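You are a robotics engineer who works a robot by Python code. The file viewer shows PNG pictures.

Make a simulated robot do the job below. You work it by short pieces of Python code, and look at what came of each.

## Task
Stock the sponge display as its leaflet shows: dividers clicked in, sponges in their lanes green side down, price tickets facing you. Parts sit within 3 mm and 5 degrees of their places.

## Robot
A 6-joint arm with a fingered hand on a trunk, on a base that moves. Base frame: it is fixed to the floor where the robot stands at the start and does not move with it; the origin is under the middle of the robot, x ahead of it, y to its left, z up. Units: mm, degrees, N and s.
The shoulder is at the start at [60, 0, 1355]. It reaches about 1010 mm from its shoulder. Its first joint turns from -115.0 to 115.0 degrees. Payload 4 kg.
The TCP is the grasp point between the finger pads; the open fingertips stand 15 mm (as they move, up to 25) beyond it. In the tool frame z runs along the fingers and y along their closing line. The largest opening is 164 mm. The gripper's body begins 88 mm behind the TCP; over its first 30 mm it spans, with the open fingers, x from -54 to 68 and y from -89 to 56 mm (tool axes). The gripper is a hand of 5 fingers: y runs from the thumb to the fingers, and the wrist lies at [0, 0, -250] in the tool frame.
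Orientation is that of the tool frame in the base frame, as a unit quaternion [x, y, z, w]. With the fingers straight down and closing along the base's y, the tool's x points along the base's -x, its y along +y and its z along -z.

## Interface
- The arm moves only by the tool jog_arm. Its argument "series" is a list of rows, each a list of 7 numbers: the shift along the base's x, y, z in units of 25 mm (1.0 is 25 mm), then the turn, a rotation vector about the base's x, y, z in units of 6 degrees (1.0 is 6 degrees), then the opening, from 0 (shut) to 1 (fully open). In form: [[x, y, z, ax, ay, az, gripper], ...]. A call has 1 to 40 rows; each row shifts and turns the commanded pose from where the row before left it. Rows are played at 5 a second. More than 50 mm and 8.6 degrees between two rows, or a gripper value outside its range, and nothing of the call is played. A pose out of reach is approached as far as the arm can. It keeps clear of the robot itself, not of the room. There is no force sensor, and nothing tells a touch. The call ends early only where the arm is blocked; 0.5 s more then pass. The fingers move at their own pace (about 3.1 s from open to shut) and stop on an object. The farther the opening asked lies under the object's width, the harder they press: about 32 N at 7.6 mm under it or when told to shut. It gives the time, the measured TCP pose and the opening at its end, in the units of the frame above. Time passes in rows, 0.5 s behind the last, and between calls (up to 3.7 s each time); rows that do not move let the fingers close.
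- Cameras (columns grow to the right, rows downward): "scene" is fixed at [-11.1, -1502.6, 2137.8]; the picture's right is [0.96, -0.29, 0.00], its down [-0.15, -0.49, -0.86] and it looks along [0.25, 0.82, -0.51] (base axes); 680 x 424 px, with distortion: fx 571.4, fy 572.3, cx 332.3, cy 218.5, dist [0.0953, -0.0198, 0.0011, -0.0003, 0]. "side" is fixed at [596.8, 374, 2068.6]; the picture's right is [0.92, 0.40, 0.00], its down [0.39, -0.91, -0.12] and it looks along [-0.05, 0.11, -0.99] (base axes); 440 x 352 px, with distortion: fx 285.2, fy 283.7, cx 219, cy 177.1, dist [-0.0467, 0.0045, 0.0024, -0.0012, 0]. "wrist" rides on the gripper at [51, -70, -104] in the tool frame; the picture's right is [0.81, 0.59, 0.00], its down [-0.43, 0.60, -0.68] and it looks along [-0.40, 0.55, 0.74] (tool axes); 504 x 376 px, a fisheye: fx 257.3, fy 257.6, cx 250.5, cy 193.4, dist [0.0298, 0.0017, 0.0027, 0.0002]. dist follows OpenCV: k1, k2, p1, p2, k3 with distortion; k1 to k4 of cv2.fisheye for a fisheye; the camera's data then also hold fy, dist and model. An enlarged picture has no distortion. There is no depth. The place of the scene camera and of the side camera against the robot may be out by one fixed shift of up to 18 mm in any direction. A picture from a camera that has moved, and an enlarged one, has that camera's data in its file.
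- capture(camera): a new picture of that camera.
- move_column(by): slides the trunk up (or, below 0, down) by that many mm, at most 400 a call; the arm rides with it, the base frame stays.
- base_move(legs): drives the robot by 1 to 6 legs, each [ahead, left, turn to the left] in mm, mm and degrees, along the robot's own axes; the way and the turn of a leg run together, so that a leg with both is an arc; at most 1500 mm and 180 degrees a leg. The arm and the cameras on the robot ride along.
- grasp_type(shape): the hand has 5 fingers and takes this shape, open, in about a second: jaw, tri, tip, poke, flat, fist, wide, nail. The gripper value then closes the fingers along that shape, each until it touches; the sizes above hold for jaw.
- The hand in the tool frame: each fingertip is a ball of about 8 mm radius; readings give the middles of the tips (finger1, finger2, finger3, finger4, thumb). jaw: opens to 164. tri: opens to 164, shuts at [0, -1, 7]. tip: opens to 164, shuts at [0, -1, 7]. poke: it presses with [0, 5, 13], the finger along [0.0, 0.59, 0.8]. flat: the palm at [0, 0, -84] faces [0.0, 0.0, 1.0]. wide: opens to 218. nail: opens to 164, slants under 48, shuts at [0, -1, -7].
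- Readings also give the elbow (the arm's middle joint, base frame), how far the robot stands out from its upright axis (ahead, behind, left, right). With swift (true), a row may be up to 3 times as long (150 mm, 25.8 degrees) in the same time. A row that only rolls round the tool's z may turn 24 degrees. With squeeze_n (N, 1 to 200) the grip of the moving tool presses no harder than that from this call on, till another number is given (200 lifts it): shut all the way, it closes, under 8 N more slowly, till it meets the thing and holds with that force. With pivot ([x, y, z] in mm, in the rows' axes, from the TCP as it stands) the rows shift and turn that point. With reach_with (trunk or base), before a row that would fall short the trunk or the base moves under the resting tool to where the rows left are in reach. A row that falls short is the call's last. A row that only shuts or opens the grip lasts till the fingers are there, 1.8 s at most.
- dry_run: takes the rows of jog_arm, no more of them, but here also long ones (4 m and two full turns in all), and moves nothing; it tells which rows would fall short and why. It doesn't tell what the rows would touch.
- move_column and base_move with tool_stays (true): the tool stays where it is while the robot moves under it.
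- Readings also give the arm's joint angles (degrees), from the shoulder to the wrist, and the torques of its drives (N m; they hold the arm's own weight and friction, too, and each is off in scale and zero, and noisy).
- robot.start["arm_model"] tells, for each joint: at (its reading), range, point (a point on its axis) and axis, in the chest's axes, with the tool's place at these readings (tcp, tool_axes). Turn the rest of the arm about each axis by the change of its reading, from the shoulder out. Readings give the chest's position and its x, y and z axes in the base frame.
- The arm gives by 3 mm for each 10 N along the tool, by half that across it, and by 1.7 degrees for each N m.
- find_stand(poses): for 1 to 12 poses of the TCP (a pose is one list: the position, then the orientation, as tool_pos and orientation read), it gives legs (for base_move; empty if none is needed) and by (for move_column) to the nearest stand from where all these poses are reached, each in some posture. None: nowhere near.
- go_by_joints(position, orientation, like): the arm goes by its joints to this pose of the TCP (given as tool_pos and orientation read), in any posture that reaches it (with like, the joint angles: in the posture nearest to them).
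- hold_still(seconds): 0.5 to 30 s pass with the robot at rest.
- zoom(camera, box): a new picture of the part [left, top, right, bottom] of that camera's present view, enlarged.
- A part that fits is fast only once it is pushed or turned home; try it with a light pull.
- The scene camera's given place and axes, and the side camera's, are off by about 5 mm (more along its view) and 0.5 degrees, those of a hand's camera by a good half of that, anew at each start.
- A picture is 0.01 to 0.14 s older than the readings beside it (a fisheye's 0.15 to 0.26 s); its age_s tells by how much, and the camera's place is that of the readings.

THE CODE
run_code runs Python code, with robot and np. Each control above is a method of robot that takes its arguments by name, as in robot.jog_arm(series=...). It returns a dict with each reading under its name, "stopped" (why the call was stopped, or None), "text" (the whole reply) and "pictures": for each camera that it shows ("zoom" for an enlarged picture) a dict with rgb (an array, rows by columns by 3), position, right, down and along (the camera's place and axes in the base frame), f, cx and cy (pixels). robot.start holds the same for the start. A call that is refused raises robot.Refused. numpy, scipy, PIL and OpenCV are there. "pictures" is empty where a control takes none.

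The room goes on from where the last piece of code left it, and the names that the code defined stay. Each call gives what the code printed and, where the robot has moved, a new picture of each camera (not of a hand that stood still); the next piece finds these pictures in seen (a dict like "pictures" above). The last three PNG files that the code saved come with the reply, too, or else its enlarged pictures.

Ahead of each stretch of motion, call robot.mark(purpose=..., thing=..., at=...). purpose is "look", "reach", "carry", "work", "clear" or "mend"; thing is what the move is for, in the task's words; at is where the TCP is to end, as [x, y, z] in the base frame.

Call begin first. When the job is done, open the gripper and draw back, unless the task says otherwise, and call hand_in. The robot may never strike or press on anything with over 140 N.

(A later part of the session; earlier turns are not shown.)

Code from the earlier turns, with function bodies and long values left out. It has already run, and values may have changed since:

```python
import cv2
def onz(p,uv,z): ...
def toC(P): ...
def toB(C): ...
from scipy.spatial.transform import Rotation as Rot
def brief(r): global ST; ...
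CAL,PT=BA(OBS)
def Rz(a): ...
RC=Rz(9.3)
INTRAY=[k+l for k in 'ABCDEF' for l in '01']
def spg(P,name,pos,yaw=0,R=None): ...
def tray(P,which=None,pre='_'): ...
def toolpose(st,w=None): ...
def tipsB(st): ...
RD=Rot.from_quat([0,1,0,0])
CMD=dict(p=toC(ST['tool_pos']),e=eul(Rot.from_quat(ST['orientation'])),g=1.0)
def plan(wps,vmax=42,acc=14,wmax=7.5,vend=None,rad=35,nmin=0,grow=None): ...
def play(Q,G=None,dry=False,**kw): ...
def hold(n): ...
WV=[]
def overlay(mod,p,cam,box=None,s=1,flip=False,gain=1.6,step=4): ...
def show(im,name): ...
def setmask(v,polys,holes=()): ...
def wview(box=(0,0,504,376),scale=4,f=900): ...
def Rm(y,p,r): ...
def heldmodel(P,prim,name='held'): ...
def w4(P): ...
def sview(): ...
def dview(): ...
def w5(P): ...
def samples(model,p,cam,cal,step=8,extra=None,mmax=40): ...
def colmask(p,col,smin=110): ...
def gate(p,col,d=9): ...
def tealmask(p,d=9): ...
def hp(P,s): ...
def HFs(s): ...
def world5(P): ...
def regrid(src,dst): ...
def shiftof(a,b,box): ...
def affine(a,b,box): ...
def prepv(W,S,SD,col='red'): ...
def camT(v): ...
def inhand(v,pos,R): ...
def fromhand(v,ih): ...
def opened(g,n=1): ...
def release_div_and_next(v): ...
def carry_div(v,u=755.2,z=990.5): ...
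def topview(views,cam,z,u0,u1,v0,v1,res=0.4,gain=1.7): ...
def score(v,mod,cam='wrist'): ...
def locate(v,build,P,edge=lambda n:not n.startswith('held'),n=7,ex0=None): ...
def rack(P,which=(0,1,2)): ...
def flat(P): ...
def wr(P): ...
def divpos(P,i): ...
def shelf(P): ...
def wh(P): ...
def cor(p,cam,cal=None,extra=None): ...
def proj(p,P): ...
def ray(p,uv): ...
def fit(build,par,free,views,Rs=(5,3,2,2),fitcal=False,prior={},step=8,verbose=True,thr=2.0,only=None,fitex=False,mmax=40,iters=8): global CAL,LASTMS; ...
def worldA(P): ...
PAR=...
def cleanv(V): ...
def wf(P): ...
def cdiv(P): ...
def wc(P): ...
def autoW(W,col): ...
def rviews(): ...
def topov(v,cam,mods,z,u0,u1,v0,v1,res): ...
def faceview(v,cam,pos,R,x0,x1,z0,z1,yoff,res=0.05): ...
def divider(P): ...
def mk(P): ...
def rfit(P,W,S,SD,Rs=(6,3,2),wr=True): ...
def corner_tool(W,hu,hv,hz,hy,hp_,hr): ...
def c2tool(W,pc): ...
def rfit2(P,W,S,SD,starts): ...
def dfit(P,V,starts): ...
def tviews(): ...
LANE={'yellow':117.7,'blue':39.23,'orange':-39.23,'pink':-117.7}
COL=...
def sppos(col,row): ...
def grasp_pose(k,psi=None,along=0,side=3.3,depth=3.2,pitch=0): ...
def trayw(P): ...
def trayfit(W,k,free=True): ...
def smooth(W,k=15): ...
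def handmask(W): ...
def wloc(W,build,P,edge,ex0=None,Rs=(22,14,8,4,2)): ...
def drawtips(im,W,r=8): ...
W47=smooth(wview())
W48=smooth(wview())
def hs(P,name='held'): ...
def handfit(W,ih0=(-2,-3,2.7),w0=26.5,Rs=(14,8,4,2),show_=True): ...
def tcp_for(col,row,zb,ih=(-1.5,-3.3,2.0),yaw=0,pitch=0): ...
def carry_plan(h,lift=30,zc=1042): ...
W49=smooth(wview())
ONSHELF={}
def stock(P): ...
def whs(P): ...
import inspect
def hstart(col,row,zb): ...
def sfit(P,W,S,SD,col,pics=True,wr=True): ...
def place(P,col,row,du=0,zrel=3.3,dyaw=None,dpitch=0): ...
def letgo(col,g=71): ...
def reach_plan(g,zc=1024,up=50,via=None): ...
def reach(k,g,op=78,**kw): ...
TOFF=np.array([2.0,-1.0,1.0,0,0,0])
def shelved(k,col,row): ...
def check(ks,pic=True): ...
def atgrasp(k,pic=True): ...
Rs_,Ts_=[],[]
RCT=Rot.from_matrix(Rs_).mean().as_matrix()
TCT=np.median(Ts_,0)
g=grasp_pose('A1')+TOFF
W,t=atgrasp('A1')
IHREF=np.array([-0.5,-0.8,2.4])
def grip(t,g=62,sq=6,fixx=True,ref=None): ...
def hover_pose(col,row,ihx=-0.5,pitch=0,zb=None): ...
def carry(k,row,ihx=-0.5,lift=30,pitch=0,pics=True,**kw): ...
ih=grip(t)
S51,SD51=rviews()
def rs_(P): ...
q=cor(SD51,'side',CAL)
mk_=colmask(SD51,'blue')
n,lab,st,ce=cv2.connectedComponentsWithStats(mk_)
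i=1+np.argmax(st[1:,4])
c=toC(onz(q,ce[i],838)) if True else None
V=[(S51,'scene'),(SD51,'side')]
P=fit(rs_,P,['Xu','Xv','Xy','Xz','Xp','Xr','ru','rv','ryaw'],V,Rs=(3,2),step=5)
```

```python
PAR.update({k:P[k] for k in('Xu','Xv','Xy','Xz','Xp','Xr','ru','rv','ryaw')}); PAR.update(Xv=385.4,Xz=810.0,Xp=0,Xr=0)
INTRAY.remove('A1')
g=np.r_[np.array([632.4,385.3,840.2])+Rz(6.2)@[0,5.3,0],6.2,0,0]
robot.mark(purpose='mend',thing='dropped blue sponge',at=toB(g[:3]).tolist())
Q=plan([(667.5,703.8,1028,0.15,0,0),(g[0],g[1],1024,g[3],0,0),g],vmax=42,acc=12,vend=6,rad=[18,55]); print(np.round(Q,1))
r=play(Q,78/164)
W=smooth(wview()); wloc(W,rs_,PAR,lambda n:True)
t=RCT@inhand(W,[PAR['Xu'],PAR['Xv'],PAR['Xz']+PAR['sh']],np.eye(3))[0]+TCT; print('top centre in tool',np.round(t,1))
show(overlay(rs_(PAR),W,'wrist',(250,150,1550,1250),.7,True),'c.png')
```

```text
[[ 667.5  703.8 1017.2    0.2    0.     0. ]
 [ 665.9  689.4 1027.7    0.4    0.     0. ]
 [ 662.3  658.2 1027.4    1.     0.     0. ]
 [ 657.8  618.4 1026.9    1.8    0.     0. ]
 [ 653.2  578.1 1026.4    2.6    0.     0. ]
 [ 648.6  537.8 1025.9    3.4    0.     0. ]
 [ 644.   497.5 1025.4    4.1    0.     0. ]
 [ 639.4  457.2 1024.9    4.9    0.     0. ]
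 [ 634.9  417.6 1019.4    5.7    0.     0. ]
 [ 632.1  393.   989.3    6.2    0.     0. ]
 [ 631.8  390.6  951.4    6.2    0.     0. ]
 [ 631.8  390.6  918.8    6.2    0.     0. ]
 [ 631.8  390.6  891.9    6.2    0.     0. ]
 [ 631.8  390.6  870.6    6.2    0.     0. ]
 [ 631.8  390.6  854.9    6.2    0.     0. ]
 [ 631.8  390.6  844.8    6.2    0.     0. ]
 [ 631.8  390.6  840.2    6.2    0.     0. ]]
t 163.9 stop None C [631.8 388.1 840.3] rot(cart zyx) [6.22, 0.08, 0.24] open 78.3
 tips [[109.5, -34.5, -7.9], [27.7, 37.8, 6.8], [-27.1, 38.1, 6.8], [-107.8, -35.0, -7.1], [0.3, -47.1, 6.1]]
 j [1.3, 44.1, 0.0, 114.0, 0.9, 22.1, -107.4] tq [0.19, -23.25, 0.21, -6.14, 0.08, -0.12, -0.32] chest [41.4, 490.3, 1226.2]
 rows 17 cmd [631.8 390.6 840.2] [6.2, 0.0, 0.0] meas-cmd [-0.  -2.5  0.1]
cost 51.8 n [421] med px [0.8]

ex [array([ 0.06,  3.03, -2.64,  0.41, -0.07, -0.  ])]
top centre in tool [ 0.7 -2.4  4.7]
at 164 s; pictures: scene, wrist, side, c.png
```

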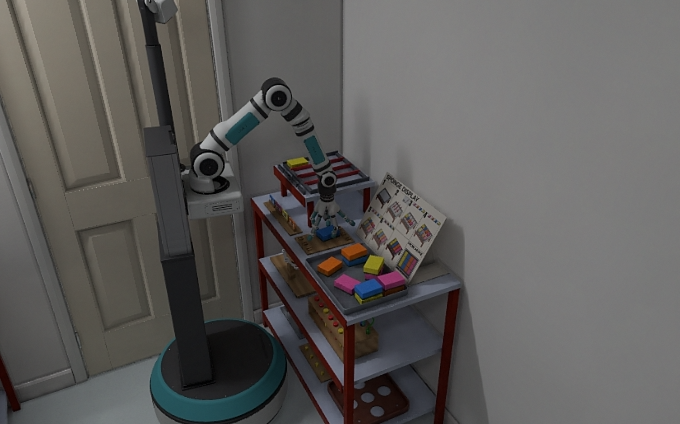

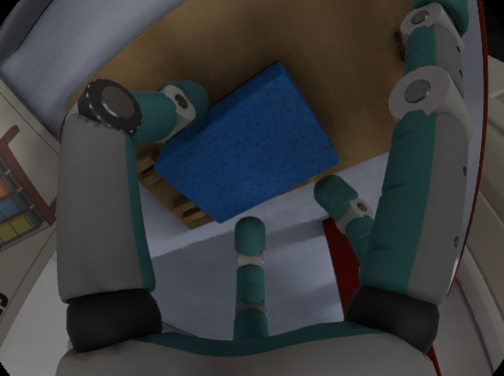

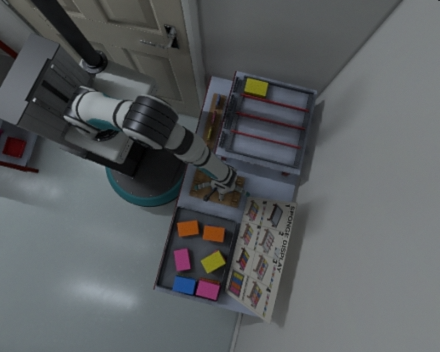

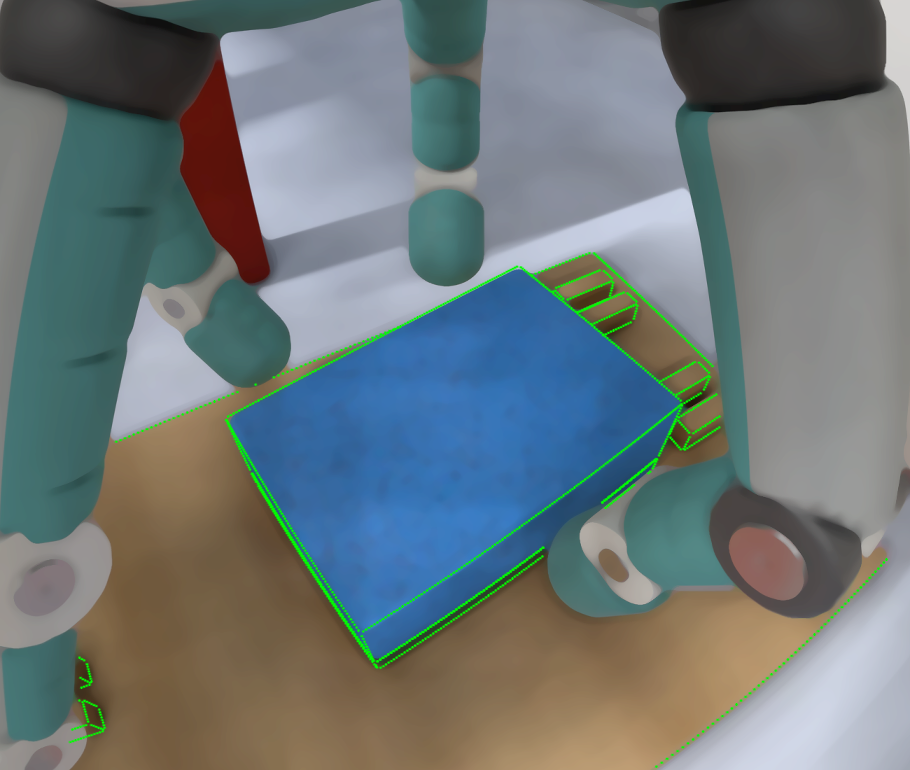

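```python
r=robot.capture(camera='wrist'); print({k:v for k,v in r['pictures']['wrist'].items() if k!='rgb'})
z=robot.zoom(camera='scene',box=[308,218,348,246]); Z=z['pictures']['zoom']; print({k:v for k,v in Z.items() if k!='rgb'})
Z['rs']=2.5
im=overlay(rs_(PAR),Z,'scene',None,2); q=cor(Z,'scene',CAL)
for c in tipsB(ST):
    (x,y),=proj(q,c[None])[0]; (x2,y2),=proj(q,c[None]+8*q['right'])[0]; cv2.circle(im,(int(2*x),int(2*y)),int(2*abs(x2-x)),(255,0,0),1)
show(im,'a.png')
print(np.round(toC(W['position']),1),np.round(toC(toolpose(ST)[0]+toolpose(ST)[1]@[51,-70,-104]),1))
```

```text
{'position': array([529.4, 403.3, 943.4]), 'right': array([-0.9,  0.3,  0. ]), 'down': array([0.3, 0.7, 0.7]), 'along': array([ 0.2,  0.6, -0.7]), 'f': 257.3, 'cx': 250.5, 'cy': 193.4, 'fy': 257.6, 'dist': array([0., 0., 0., 0.]), 'model': 'fisheye', 'age_s': 0.214}
{'position': array([  -11.1, -1502.6,  2137.8]), 'right': array([ 1. , -0.3,  0. ]), 'down': array([-0.1, -0.5, -0.9]), 'along': array([ 0.2,  0.8, -0.5]), 'f': 8659.6, 'cx': 405.1, 'cy': 7.4, 'age_s': 0.042}
[587.6 312.4 943.4] [588.9 312.6 944.1]
at 164 s; pictures: a.png
```

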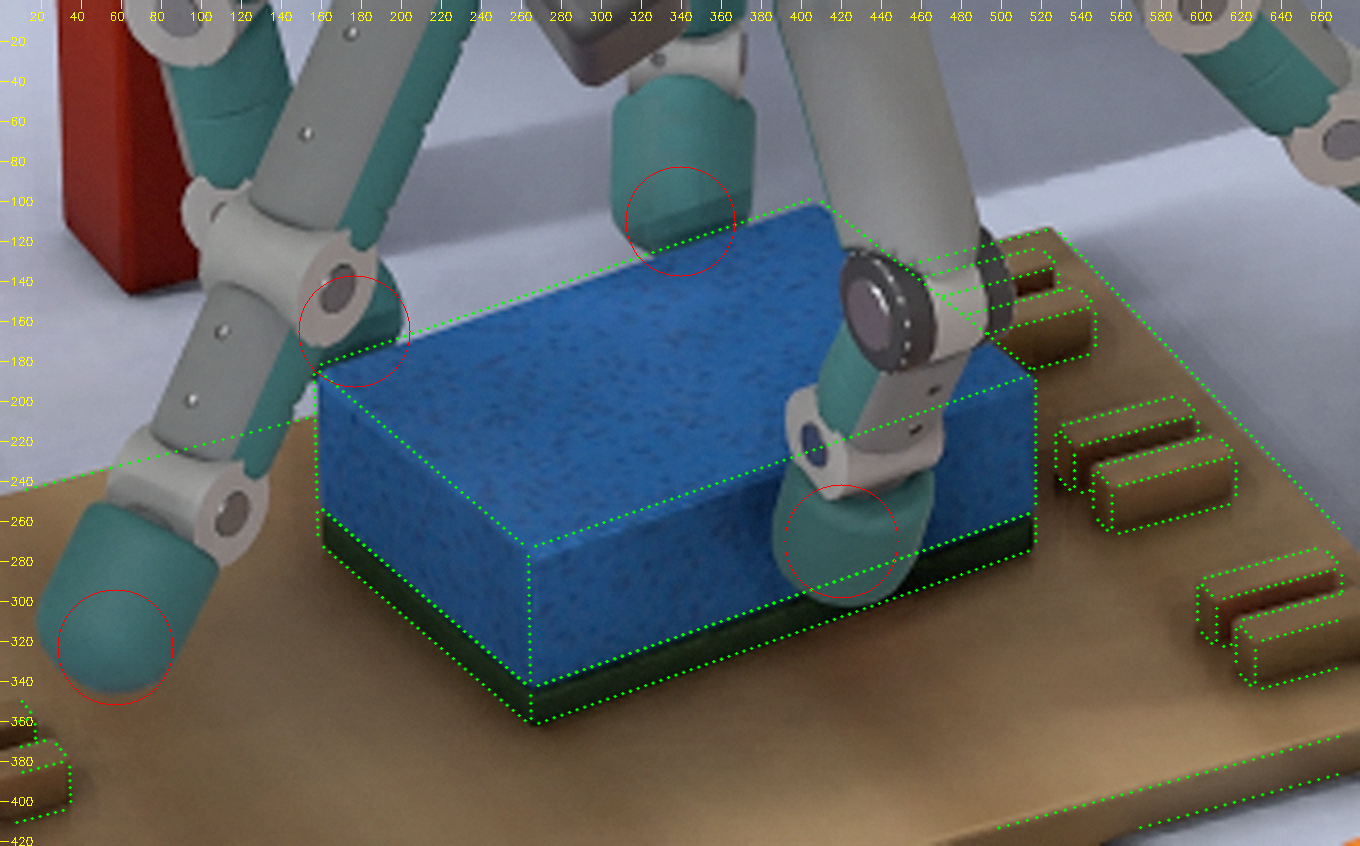

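```python
p=CMD['p']+Rm(*CMD['e'])@[-0.8,-1.6,-3.4]; e=CMD['e'].copy()
r=play(np.array([np.r_[p,e]]*3),[78/164,72/164,56/164],squeeze_n=6)
W=smooth(wview())
def heldcheck(W,ih0=(0,-1,1),w0=27,show_=True):
    """in-hand pose from the top face's outline only, through the fixed camera mount"""
    W['mask']=handmask(W); W['edge']=lambda n:n=='held'; W.pop('ex',None); W.pop('gate',None)
    Rq,pq=camT(W); Rt=Rq@RCT.T; pt=pq-Rt@TCT; Rh=RC.T@Rt@RD.inv().as_matrix()
    P=dict(PAR); P.update(zip(HFs('_'),np.r_[toC(pt+Rt@np.array(ih0,float)),Rot.from_matrix(Rh).as_euler('ZYX',degrees=True)])); P['hW']=w0
    P=fit(hs,P,['hu_','hv_','hz_','hy_','hW'],[(W,'wrist')],Rs=(16,10,5,3,2),verbose=False,step=8,prior={'hW':2,'hz_':3})
    pos,Rs_=hp(P,'_'); t=Rt.T@(toB(np.array(pos))-pt)
    print('in hand: top centre',np.round(t,1).tolist(),'yaw %.1f'%Rot.from_matrix(Rh.T@Rs_).as_euler('ZYX',degrees=True)[0],'width %.1f'%(2*P['hW']))
    if show_: show(overlay(hs(P),W,'wrist',(400,350,1400,1200),.9,True),'c.png')
    return t
t=heldcheck(W)
for w in (W47,W48,W49): heldcheck(w,show_=False)
```

```text
t 166.0 stop None C [631.3 385.6 837.7] rot(cart zyx) [6.22, 0.08, 0.24] open 61.6
 tips [[102.6, -33.1, -1.9], [22.5, 30.1, 6.2], [-22.1, 30.1, 6.3], [-102.1, -32.9, -2.0], [0.1, -36.3, 6.2]]
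 j [1.5, 44.6, 0.0, 113.8, 0.9, 21.7, -107.6] tq [0.39, -22.58, 0.21, -6.06, 0.09, -0.09, -0.34] chest [41.4, 490.3, 1226.2]
 rows 3 cmd [631.2 388.9 836.8] [6.2, 0.0, 0.0] meas-cmd [ 0.1 -3.2  0.9]
in hand: top centre [-0.2, -1.0, -3.2] yaw 0.2 width 52.9
in hand: top centre [-0.8, -0.6, 2.1] yaw -0.1 width 56.5
in hand: top centre [-0.3, -1.7, 1.5] yaw -1.8 width 53.4
in hand: top centre [-1.4, -0.6, 2.0] yaw -0.1 width 52.9
at 166 s; pictures: scene, wrist, side, c.png
```

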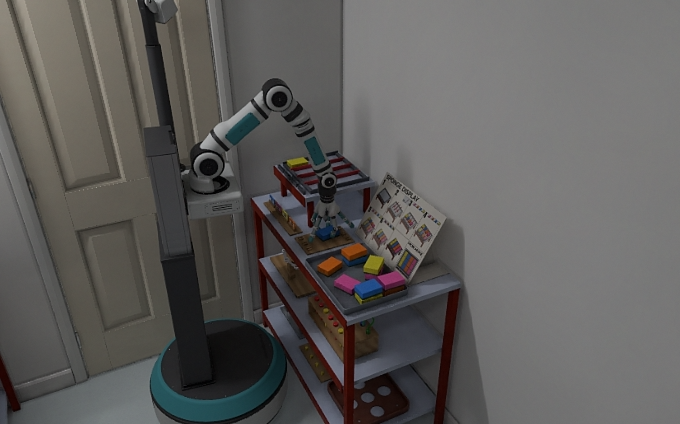

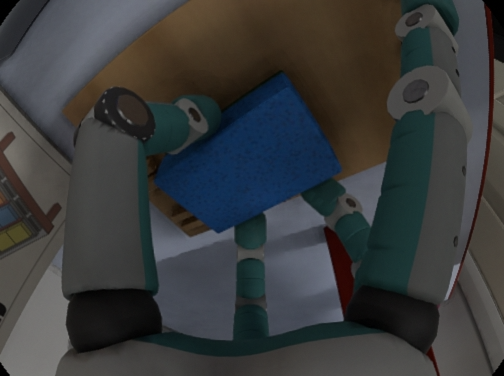

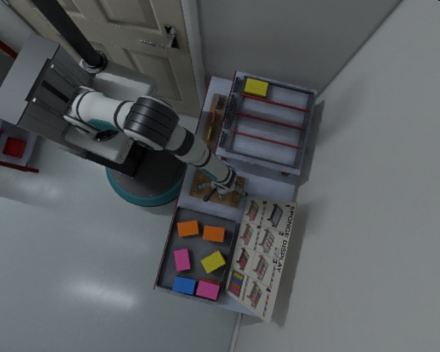

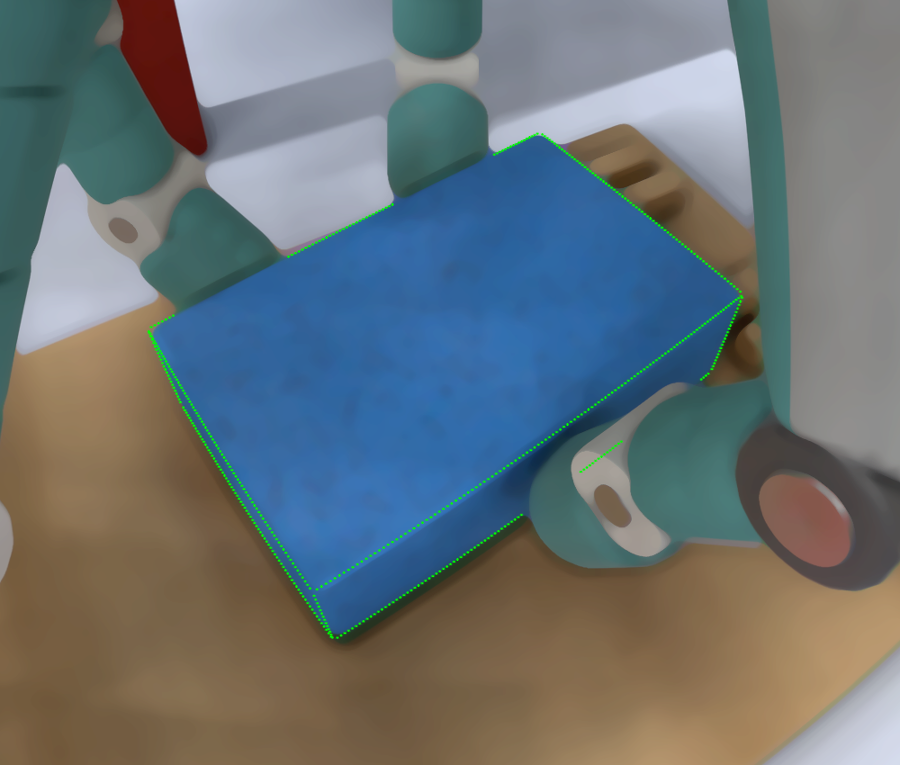

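```python
e=CMD['e'].copy(); p=CMD['p'].copy()
Q=np.array([np.r_[p,e],np.r_[p+[0,0,2],e],np.r_[p+[0,0,3.7],e],np.r_[p+[0,0,3.7],e]])
r=play(Q,np.array([70,70,70,56])/164,squeeze_n=6)
W=smooth(wview()); t=heldcheck(W)
```

```text
t 168.8 stop None C [632.3 386.3 840.8] rot(cart zyx) [6.22, 0.08, 0.24] open 59.9
 tips [[104.4, -33.9, -3.8], [21.2, 29.7, 5.7], [-22.1, 30.1, 6.3], [-102.9, -33.5, -3.2], [0.1, -36.3, 6.2]]
 j [1.5, 44.0, 0.0, 113.9, 0.9, 22.1, -107.6] tq [0.13, -22.72, 0.42, -6.2, 0.08, -0.12, -0.32] chest [41.3, 490.3, 1226.2]
 rows 4 cmd [631.2 388.9 840.5] [6.2, 0.0, 0.0] meas-cmd [ 1.1 -2.6  0.3]
in hand: top centre [-0.4, -1.4, 1.0] yaw 0.3 width 53.3
at 169 s; pictures: scene, wrist, side, c.png
```

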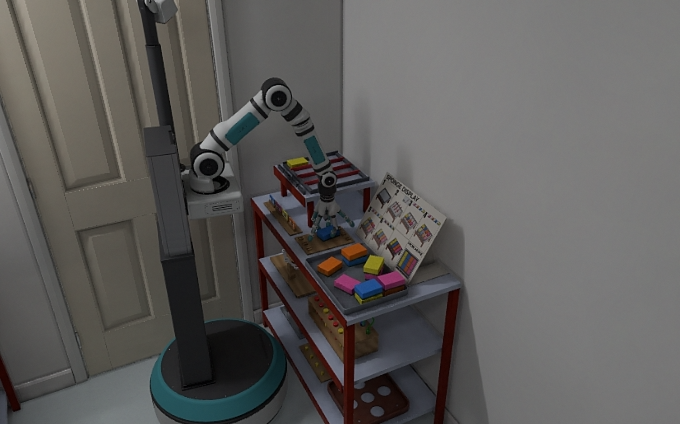

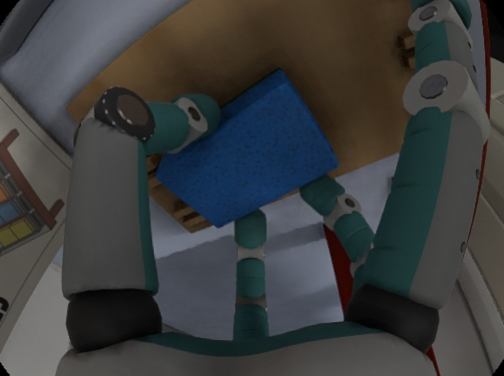

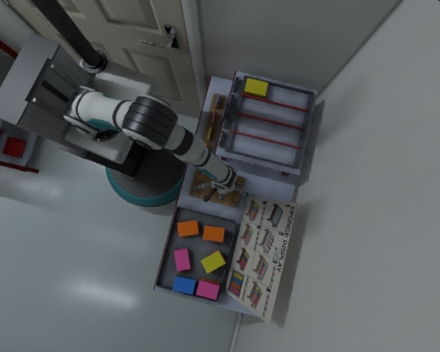

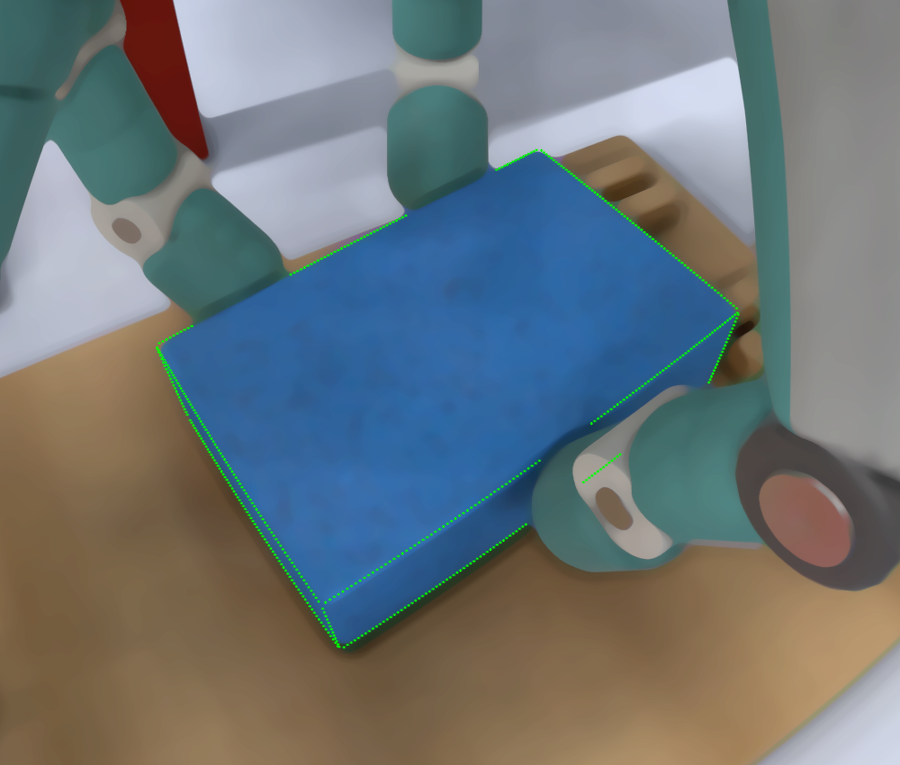

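```python
def hover_pose(col,row,ih=(-0.5,-1,2.0),pitch=0,zb=None):
    zb=(15.5 if row==0 else 32.5) if zb is None else zb
    c=sppos(col,row)+[0,0,zb+PAR['sh']]
    return np.r_[c+[-1.4+ih[0],1.2-(ih[1]+0.7),0.4+ih[2]],0.15,pitch,0],zb
def hovermeas(col,row,zb,pics=True):
    W=smooth(wview()); S,SD=sview(),dview(); P=sfit(hstart(col,row,zb),W,S,SD,col,pics); print('target',sppos(col,row)); P['_ih']=heldcheck(dict(W),show_=False)[2]; return P
h,zb=hover_pose('blue',0,t)
robot.mark(purpose='carry',thing='blue sponge',at=toB(h[:3]).tolist())
Q=plan([(631.2,389,1042,5,0,0),np.r_[h[:2],1042,h[3:]],h],vmax=38,acc=9,vend=6,rad=[55,24]); print(np.round(Q,1))
r=play(Q)
P=hovermeas('blue',0,zb)
```

```text
[[ 631.2  388.9  847.5    6.2    0.     0. ]
 [ 631.2  388.9  863.     6.1    0.     0. ]
 [ 631.2  388.9  887.2    5.9    0.     0. ]
 [ 631.2  388.9  920.1    5.7    0.     0. ]
 [ 631.2  389.   957.2    5.5    0.     0. ]
 [ 631.2  389.3  994.4    5.3    0.     0. ]
 [ 632.8  402.8 1028.2    4.9    0.     0. ]
 [ 636.7  436.3 1041.6    4.3    0.     0. ]
 [ 641.   473.2 1042.     3.7    0.     0. ]
 [ 645.3  510.2 1042.     3.1    0.     0. ]
 [ 649.6  547.1 1042.     2.6    0.     0. ]
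 [ 653.9  584.1 1042.     2.     0.     0. ]
 [ 658.1  620.9 1042.     1.4    0.     0. ]
 [ 661.9  653.6 1042.     0.9    0.     0. ]
 [ 665.1  680.6 1042.     0.5    0.     0. ]
 [ 667.4  700.4 1035.9    0.2    0.     0. ]
 [ 667.9  704.5 1021.3    0.2    0.     0. ]
 [ 667.9  704.5 1011.4    0.2    0.     0. ]
 [ 667.9  704.5 1007.1    0.2    0.     0. ]]
t 172.9 stop None C [ 668.9  701.9 1006.9] rot(cart zyx) [0.22, 0.1, 0.12] open 55.9
 tips [[111.8, -36.3, -11.3], [20.6, 29.3, 6.0], [-20.7, 28.7, 6.1], [-111.5, -37.3, -11.7], [-0.9, -35.4, 7.9]]
 j [-34.3, 31.7, 0.0, 101.1, 0.3, 47.1, -65.2] tq [0.04, -22.86, 0.32, -9.56, 0.11, -0.13, -0.35] chest [40.8, 492.5, 1224.4]
 rows 19 cmd [ 667.9  704.5 1007.1] [0.15, 0.0, 0.0] meas-cmd [ 1.1 -2.6 -0.2]
cost 9.4 n [49, 42] med px [0.78, 0.44]
hu_=667.73(0.44), hv_=704.70(0.66), hz_=1002.99(0.57), hy_=0.17(0.97), hp_=-0.59(0.78), hr_=-0.04(0.82), hW=26.42(0.37)
cost 62.3 n [644] med px [0.58]

ex [array([-0.47,  3.44, -3.55,  0.11,  0.09,  0.01])]
cost 91.9 n [992, 48, 38] med px [0.44, 0.59, 0.52]
hu_=666.75(0.09), hv_=703.68(0.49), hz_=1003.24(0.42), hy_=-0.21(0.19), hp_=-1.74(0.18), hr_=1.80(0.64), hW=25.94(0.40)
ex [array([-0.48,  3.44, -3.54,  0.12,  0.09,  0.02])]
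target [669.7 702.6 961.3]
in hand: top centre [1.5, -2.1, -0.1] yaw 1.2 width 53.6
at 173 s; pictures: scene, wrist, side, a.png, c.png
```

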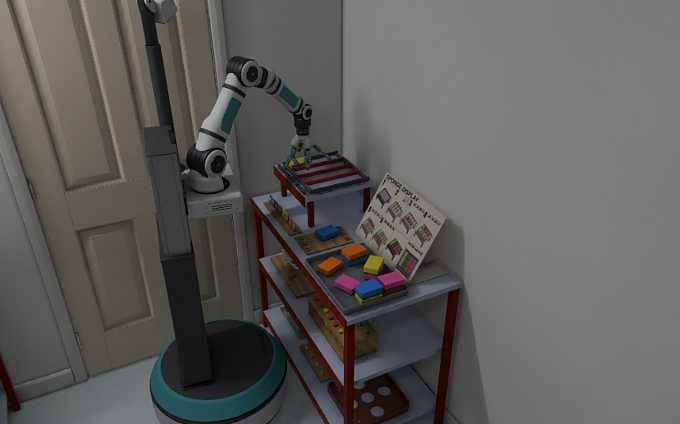

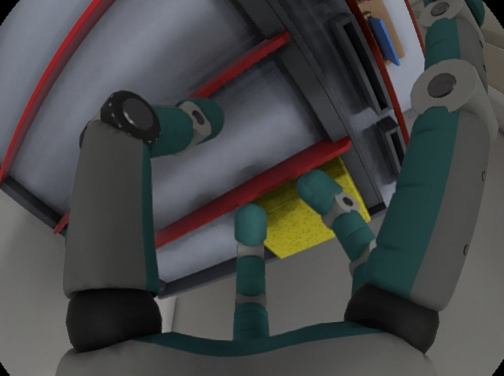

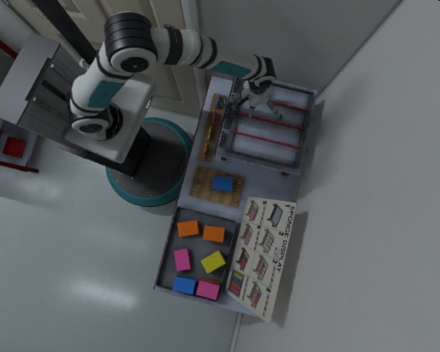

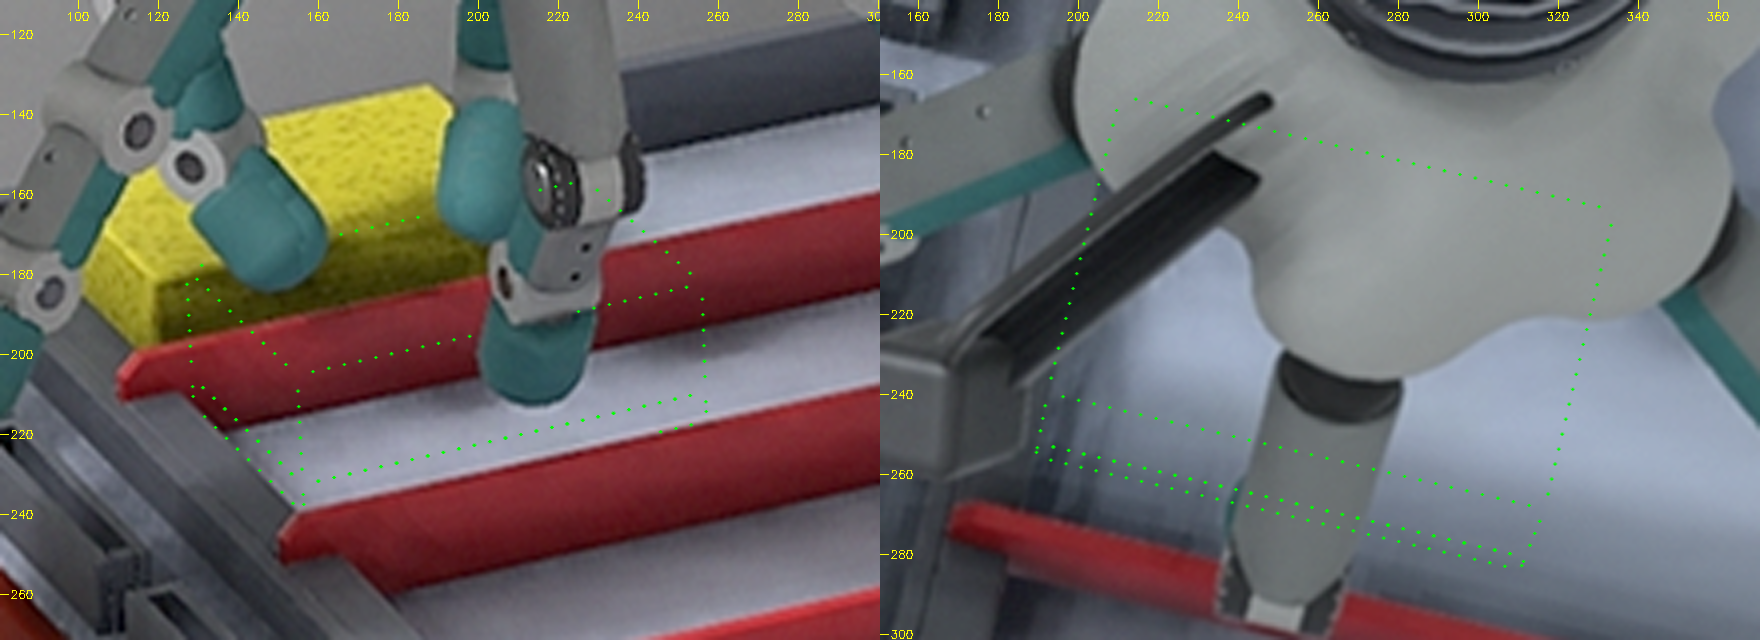

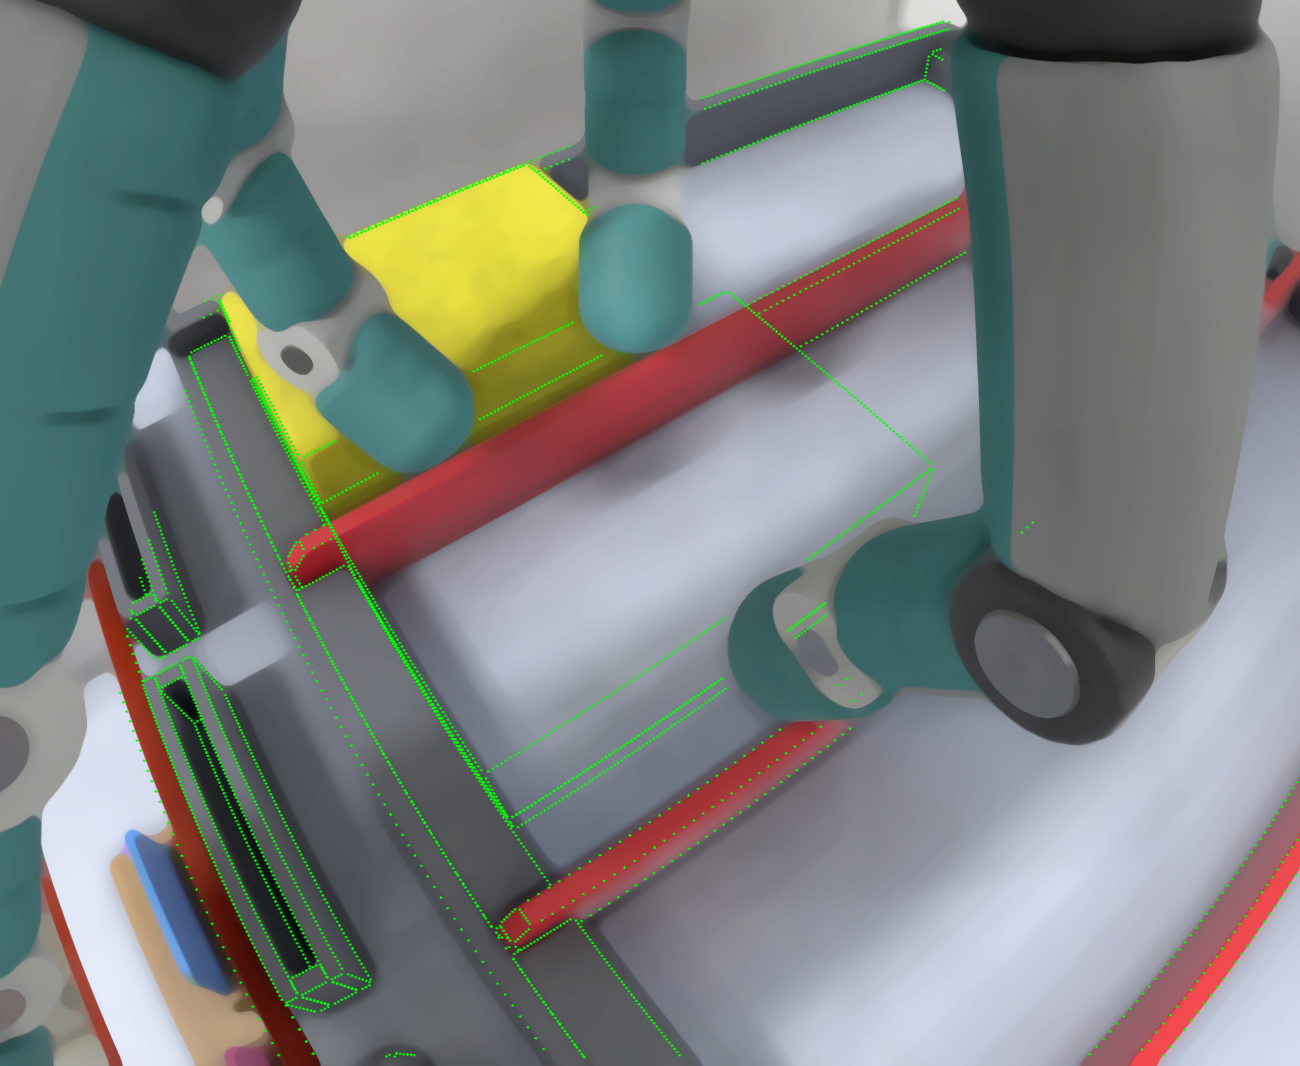

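```python
S52,SD52=rviews()
for p in (S52,SD52): p['edge']=lambda n:True
V=[(S52,'scene'),(SD52,'side')]
P=fit(rs_,PAR,['Xu','Xv','Xy'],V,Rs=(10,6,3),step=5,verbose=False)
P=fit(rs_,P,['Xu','Xv','Xy','Xz','Xp','Xr','ru','rv','ryaw'],V,Rs=(3,2),step=5)
show(np.hstack([overlay(rs_(P),S52,'scene',(240,120,480,290),3),overlay(rs_(P),SD52,'side',(150,120,390,290),3)]),'a.png')
print(ST['text'][:1500])
```

```text
cost 139.7 n [606, 588] med px [0.61, 0.25]
Xu=629.28(0.27), Xv=389.28(0.17), Xy=9.24(0.27), Xz=810.29(0.26), Xp=-0.03(0.39), Xr=1.95(0.45), ru=609.38(0.08), rv=372.20(0.07), ryaw=-0.99(0.04)
clock: 172.9
tool_pos: [546.7, 800.8, 1006.9]
orientation: [-0.083, 0.997, 0.001, -0.001]
opening: 55.9
shape: tri
fingertips: [[111.8, -36.3, -11.3], [20.6, 29.3, 6.0], [-20.7, 28.7, 6.1], [-111.5, -37.3, -11.7], [-0.9, -35.4, 7.9]]
joint angles: [-34.3, 31.7, 0.0, 101.1, 0.3, 47.1, -65.2]
joint torques: [0.04, -22.86, 0.32, -9.56, 0.11, -0.13, -0.35]
elbow: [277.5, 614.8, 1504.8]
joints allow a turn about the tool's z of: [230.0, -100.0]
trunk travel left (down, up): [-753.0, 237.0]
robot x, y, heading: [38.9, 488.4, 0.3]
stands out: [638.0, 312.0, 380.0, 308.0]
chest position: [40.8, 492.5, 1224.4]
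chest axes: [[1.0, 0.0047, -0.0014], [-0.0047, 1.0, -0.002], [0.0013, 0.002, 1.0]]
at 173 s; pictures: a.png
```

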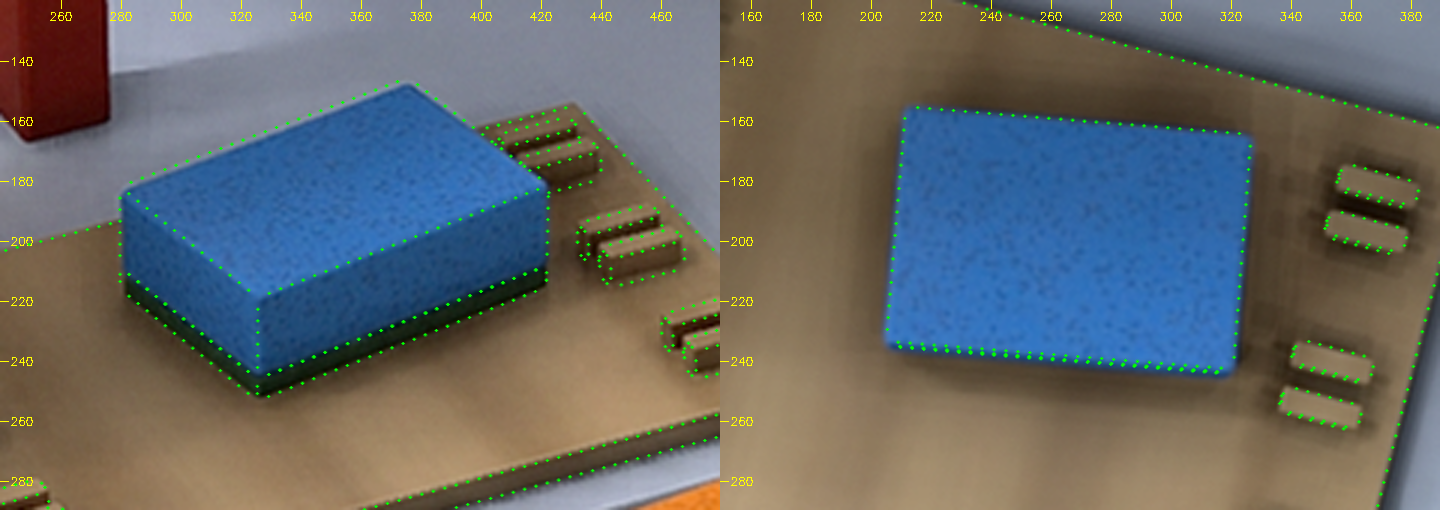

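```python
PAR.update(Xu=P['Xu'],Xv=P['Xv']-0.8,Xy=P['Xy'])
g=np.r_[np.array([PAR['Xu'],PAR['Xv'],836.0])+Rz(PAR['Xy'])@[-0.7,3.6,0],PAR['Xy'],0,0]
robot.mark(purpose='mend',thing='dropped blue sponge',at=toB(g[:3]).tolist())
Q=plan([(667.9,704.5,1028,0.15,0,0),(g[0],g[1],1024,g[3],0,0),g],vmax=42,acc=12,vend=6,rad=[18,55])
G=np.r_[np.full(len(Q)+1,78/164),56/164]; Q=np.vstack([Q,g,g])
r=play(Q,G,squeeze_n=6)
W=smooth(wview()); t=heldcheck(W,ih0=(0,-1,-3.5))
p=CMD['p'].copy(); e=CMD['e'].copy()
r=play(np.array([np.r_[p+[0,0,dz],e] for dz in (0,2,8,17,27,35,38,38)]))
W=smooth(wview()); t=heldcheck(W,ih0=t)
```

```text
t 177.9 stop None C [627.5 389.5 836.4] rot(cart zyx) [9.0, 0.02, -0.11] open 61.5
 tips [[104.8, -33.9, -4.9], [21.4, 30.8, 6.6], [-21.7, 31.3, 5.6], [-104.7, -33.6, -3.8], [-0.5, -37.0, 6.2]]
 j [0.9, 44.2, 0.0, 114.6, -0.1, 21.1, -109.0] tq [0.2, -22.23, 0.14, -6.09, 0.09, -0.12, -0.36] chest [41.6, 491.3, 1226.3]
 rows 19 cmd [628.  391.9 836. ] [9.24, 0.0, 0.0] meas-cmd [-0.5 -2.4  0.4]
in hand: top centre [-0.1, -0.4, -3.2] yaw -0.1 width 53.3
t 180.0 stop None C [627.8 389.5 874.2] rot(cart zyx) [9.0, 0.02, -0.11] open 56.8
 tips [[107.0, -35.5, -6.0], [21.1, 28.1, 6.1], [-20.3, 28.8, 6.6], [-107.1, -34.9, -6.2], [0.5, -35.6, 5.9]]
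 j [1.0, 38.7, 0.0, 116.5, -0.1, 24.7, -109.0] tq [0.07, -21.32, -0.03, -6.59, 0.09, -0.08, -0.36] chest [41.6, 491.3, 1226.3]
 rows 8 cmd [628.  391.9 874. ] [9.24, 0.0, 0.0] meas-cmd [-0.2 -2.5  0.2]
in hand: top centre [-0.1, -1.7, -3.0] yaw 0.4 width 50.4
at 180 s; pictures: scene, wrist, side, c.png
```

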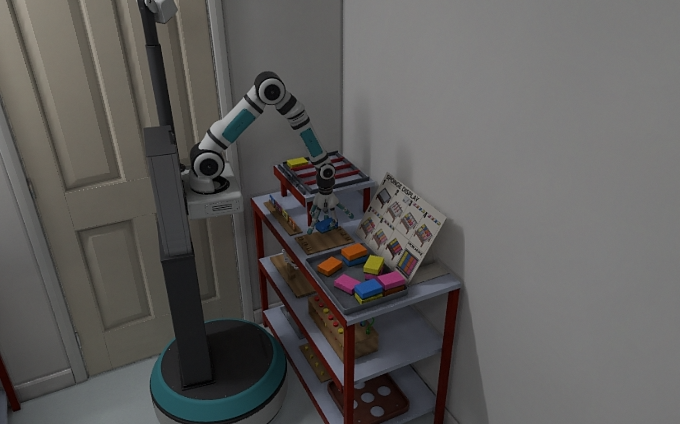

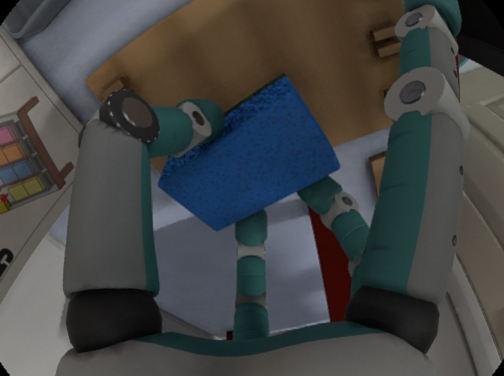

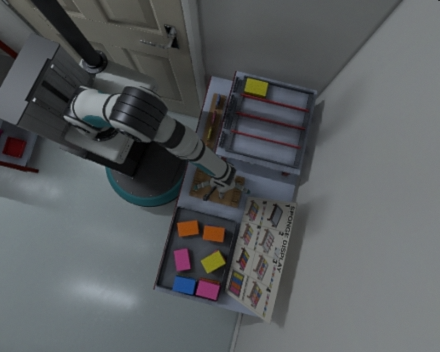

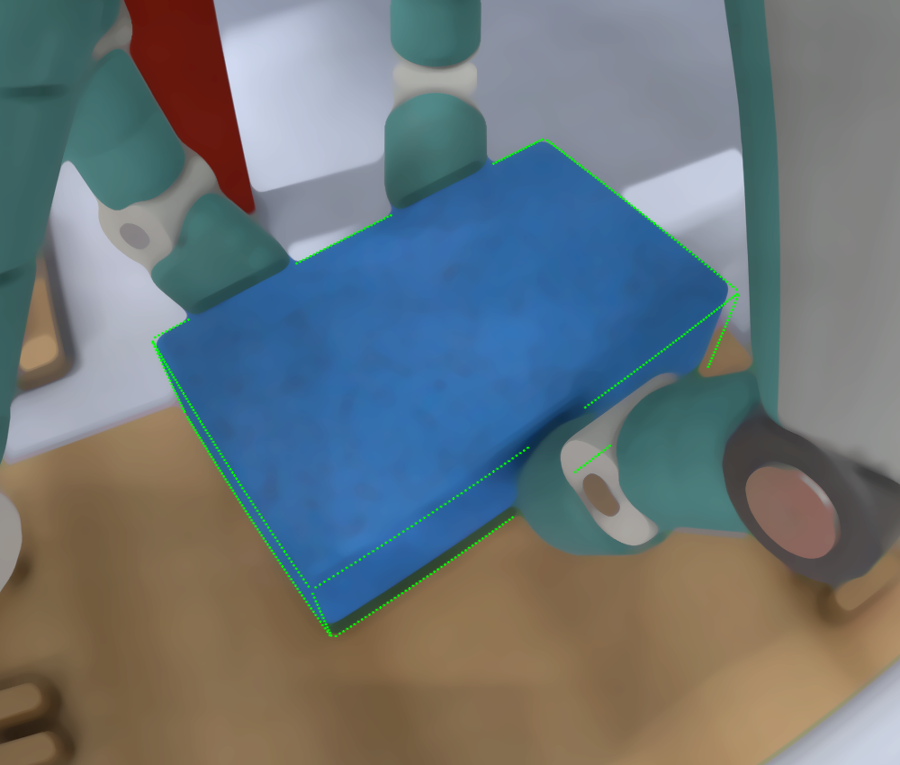

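```python
import inspect
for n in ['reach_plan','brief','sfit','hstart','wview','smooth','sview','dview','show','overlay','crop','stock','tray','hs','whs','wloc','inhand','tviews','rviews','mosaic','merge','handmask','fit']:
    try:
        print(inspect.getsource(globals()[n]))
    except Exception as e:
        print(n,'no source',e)
print(TOFF,IHREF,COL,LANE)
W=smooth(wview()); heldcheck(W,(-0.1,-1.7,-3))
from PIL import Image
Image.fromarray(robot.capture(camera='scene')['pictures']['scene']['rgb']).resize((1360,848)).save('a.png')
Image.fromarray(robot.capture(camera='side')['pictures']['side']['rgb']).resize((1100,880)).save('b.png')
```

```text
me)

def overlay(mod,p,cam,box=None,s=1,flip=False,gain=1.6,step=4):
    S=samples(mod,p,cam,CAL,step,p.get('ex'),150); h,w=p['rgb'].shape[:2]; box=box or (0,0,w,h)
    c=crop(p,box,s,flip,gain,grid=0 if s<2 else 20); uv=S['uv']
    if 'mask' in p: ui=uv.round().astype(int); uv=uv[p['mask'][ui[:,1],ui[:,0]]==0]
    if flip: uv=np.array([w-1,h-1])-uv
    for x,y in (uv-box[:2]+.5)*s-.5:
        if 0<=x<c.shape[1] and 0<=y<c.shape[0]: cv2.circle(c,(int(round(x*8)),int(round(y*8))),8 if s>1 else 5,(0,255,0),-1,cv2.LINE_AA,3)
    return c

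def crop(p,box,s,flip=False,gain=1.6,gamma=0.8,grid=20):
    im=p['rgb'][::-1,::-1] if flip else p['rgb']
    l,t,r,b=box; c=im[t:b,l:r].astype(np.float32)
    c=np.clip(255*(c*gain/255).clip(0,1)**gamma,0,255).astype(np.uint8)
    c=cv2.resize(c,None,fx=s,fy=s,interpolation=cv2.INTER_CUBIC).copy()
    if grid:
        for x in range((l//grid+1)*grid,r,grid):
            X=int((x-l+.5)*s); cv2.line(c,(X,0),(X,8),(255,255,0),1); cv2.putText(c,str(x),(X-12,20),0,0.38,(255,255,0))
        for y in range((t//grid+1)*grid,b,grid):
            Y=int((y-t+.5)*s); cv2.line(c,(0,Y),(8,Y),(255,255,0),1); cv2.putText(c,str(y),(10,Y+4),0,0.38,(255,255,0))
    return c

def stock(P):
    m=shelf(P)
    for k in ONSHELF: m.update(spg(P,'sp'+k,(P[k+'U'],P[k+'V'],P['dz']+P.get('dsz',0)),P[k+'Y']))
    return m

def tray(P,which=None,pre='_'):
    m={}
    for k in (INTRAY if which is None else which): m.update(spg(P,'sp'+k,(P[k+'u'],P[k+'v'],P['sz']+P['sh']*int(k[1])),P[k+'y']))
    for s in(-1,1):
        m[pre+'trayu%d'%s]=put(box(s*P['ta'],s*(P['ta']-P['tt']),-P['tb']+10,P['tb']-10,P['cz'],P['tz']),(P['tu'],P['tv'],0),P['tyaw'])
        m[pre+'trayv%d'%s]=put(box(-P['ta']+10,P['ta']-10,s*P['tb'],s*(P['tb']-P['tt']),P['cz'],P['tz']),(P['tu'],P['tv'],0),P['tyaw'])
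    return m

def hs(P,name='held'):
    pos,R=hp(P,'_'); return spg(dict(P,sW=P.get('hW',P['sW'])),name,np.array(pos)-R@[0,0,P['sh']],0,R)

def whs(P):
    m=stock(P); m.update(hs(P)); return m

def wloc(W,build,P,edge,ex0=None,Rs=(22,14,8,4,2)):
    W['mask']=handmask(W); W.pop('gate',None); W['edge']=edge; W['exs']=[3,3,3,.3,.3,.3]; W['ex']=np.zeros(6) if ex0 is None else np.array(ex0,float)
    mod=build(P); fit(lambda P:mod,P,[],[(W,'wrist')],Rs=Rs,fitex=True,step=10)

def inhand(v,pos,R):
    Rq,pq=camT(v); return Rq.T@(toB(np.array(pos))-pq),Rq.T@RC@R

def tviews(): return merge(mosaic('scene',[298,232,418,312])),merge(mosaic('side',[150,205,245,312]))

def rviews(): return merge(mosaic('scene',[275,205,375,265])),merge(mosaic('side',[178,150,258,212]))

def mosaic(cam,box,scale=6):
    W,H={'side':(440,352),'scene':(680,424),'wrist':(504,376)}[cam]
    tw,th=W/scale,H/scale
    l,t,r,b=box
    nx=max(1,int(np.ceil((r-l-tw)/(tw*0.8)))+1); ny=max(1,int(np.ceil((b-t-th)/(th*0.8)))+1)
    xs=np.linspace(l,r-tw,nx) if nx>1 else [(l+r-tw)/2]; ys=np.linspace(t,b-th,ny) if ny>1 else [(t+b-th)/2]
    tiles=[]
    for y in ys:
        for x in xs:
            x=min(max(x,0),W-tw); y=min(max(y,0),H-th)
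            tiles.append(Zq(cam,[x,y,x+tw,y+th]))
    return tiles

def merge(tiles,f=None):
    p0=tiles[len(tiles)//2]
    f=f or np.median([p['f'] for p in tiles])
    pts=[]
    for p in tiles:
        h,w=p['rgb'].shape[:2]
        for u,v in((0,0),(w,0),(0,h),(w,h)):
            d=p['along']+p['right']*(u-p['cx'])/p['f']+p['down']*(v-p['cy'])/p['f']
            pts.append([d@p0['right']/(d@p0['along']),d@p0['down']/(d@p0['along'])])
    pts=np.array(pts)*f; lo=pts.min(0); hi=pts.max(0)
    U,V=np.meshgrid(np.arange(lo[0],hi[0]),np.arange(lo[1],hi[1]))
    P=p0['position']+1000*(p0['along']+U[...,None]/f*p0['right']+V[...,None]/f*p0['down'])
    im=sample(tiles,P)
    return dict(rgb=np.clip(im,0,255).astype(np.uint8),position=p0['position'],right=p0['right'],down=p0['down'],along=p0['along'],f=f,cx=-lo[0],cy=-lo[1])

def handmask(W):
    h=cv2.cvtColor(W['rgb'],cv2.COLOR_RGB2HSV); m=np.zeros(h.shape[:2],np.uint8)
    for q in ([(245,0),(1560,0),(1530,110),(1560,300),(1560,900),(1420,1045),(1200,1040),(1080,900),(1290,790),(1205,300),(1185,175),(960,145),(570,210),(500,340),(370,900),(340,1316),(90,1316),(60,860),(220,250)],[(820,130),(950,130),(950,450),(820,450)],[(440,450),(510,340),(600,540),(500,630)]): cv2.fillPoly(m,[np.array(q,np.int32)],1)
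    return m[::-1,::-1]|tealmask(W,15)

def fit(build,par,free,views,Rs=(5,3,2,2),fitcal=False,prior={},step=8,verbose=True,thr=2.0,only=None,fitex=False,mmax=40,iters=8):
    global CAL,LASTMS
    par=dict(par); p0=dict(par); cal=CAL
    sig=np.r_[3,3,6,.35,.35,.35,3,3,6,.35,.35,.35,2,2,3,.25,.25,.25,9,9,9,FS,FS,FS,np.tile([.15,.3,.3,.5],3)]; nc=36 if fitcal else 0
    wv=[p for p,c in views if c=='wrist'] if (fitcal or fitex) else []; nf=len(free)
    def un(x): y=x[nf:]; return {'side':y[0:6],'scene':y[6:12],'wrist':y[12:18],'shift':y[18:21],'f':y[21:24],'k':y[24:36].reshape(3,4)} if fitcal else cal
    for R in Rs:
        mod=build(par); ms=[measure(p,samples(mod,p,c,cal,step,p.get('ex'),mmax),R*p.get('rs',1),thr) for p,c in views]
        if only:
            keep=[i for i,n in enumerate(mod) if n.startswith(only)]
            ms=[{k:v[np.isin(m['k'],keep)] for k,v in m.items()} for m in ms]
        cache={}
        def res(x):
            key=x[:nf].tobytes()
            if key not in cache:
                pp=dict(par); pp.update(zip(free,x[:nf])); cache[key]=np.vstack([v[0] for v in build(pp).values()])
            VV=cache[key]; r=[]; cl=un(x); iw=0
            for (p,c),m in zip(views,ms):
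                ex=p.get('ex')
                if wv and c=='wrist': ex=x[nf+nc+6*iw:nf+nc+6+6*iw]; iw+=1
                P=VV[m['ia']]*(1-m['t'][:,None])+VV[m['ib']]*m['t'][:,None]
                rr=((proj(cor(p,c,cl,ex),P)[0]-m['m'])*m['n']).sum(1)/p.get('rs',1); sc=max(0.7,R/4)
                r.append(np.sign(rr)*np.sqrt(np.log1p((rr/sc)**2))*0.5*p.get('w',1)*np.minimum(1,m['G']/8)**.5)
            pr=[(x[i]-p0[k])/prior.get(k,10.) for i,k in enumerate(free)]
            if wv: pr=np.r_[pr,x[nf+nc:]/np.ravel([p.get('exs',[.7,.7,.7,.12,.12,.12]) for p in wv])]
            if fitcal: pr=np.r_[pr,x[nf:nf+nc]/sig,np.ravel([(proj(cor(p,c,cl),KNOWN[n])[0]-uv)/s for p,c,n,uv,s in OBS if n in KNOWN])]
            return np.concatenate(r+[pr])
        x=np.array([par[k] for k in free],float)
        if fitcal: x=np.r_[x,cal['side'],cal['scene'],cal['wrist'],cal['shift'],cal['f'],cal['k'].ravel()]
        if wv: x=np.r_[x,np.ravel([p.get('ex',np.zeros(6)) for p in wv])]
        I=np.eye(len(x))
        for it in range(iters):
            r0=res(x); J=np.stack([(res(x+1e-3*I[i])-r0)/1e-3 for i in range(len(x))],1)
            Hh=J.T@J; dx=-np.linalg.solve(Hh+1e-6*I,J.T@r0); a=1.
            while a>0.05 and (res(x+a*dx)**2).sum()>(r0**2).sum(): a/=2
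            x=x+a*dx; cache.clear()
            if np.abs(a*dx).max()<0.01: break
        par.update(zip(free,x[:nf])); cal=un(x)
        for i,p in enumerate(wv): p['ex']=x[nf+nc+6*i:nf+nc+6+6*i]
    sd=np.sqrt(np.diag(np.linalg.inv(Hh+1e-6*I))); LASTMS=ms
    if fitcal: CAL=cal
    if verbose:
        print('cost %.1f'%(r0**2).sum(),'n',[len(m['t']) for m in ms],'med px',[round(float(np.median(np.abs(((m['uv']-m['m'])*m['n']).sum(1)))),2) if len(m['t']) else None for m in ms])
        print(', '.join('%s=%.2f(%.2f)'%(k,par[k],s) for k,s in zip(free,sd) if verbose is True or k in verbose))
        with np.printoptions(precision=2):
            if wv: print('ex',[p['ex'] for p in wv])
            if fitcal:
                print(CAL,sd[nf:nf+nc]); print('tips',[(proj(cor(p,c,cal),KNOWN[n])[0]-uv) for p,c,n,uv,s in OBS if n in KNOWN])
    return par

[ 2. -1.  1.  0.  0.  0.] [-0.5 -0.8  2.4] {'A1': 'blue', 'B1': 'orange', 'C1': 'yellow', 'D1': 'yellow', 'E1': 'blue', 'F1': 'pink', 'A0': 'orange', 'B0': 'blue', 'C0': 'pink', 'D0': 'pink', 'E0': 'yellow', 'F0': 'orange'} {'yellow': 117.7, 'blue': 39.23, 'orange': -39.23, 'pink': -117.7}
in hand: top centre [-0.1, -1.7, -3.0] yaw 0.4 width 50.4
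at 180 s; pictures: c.png, a.png, b.png
```

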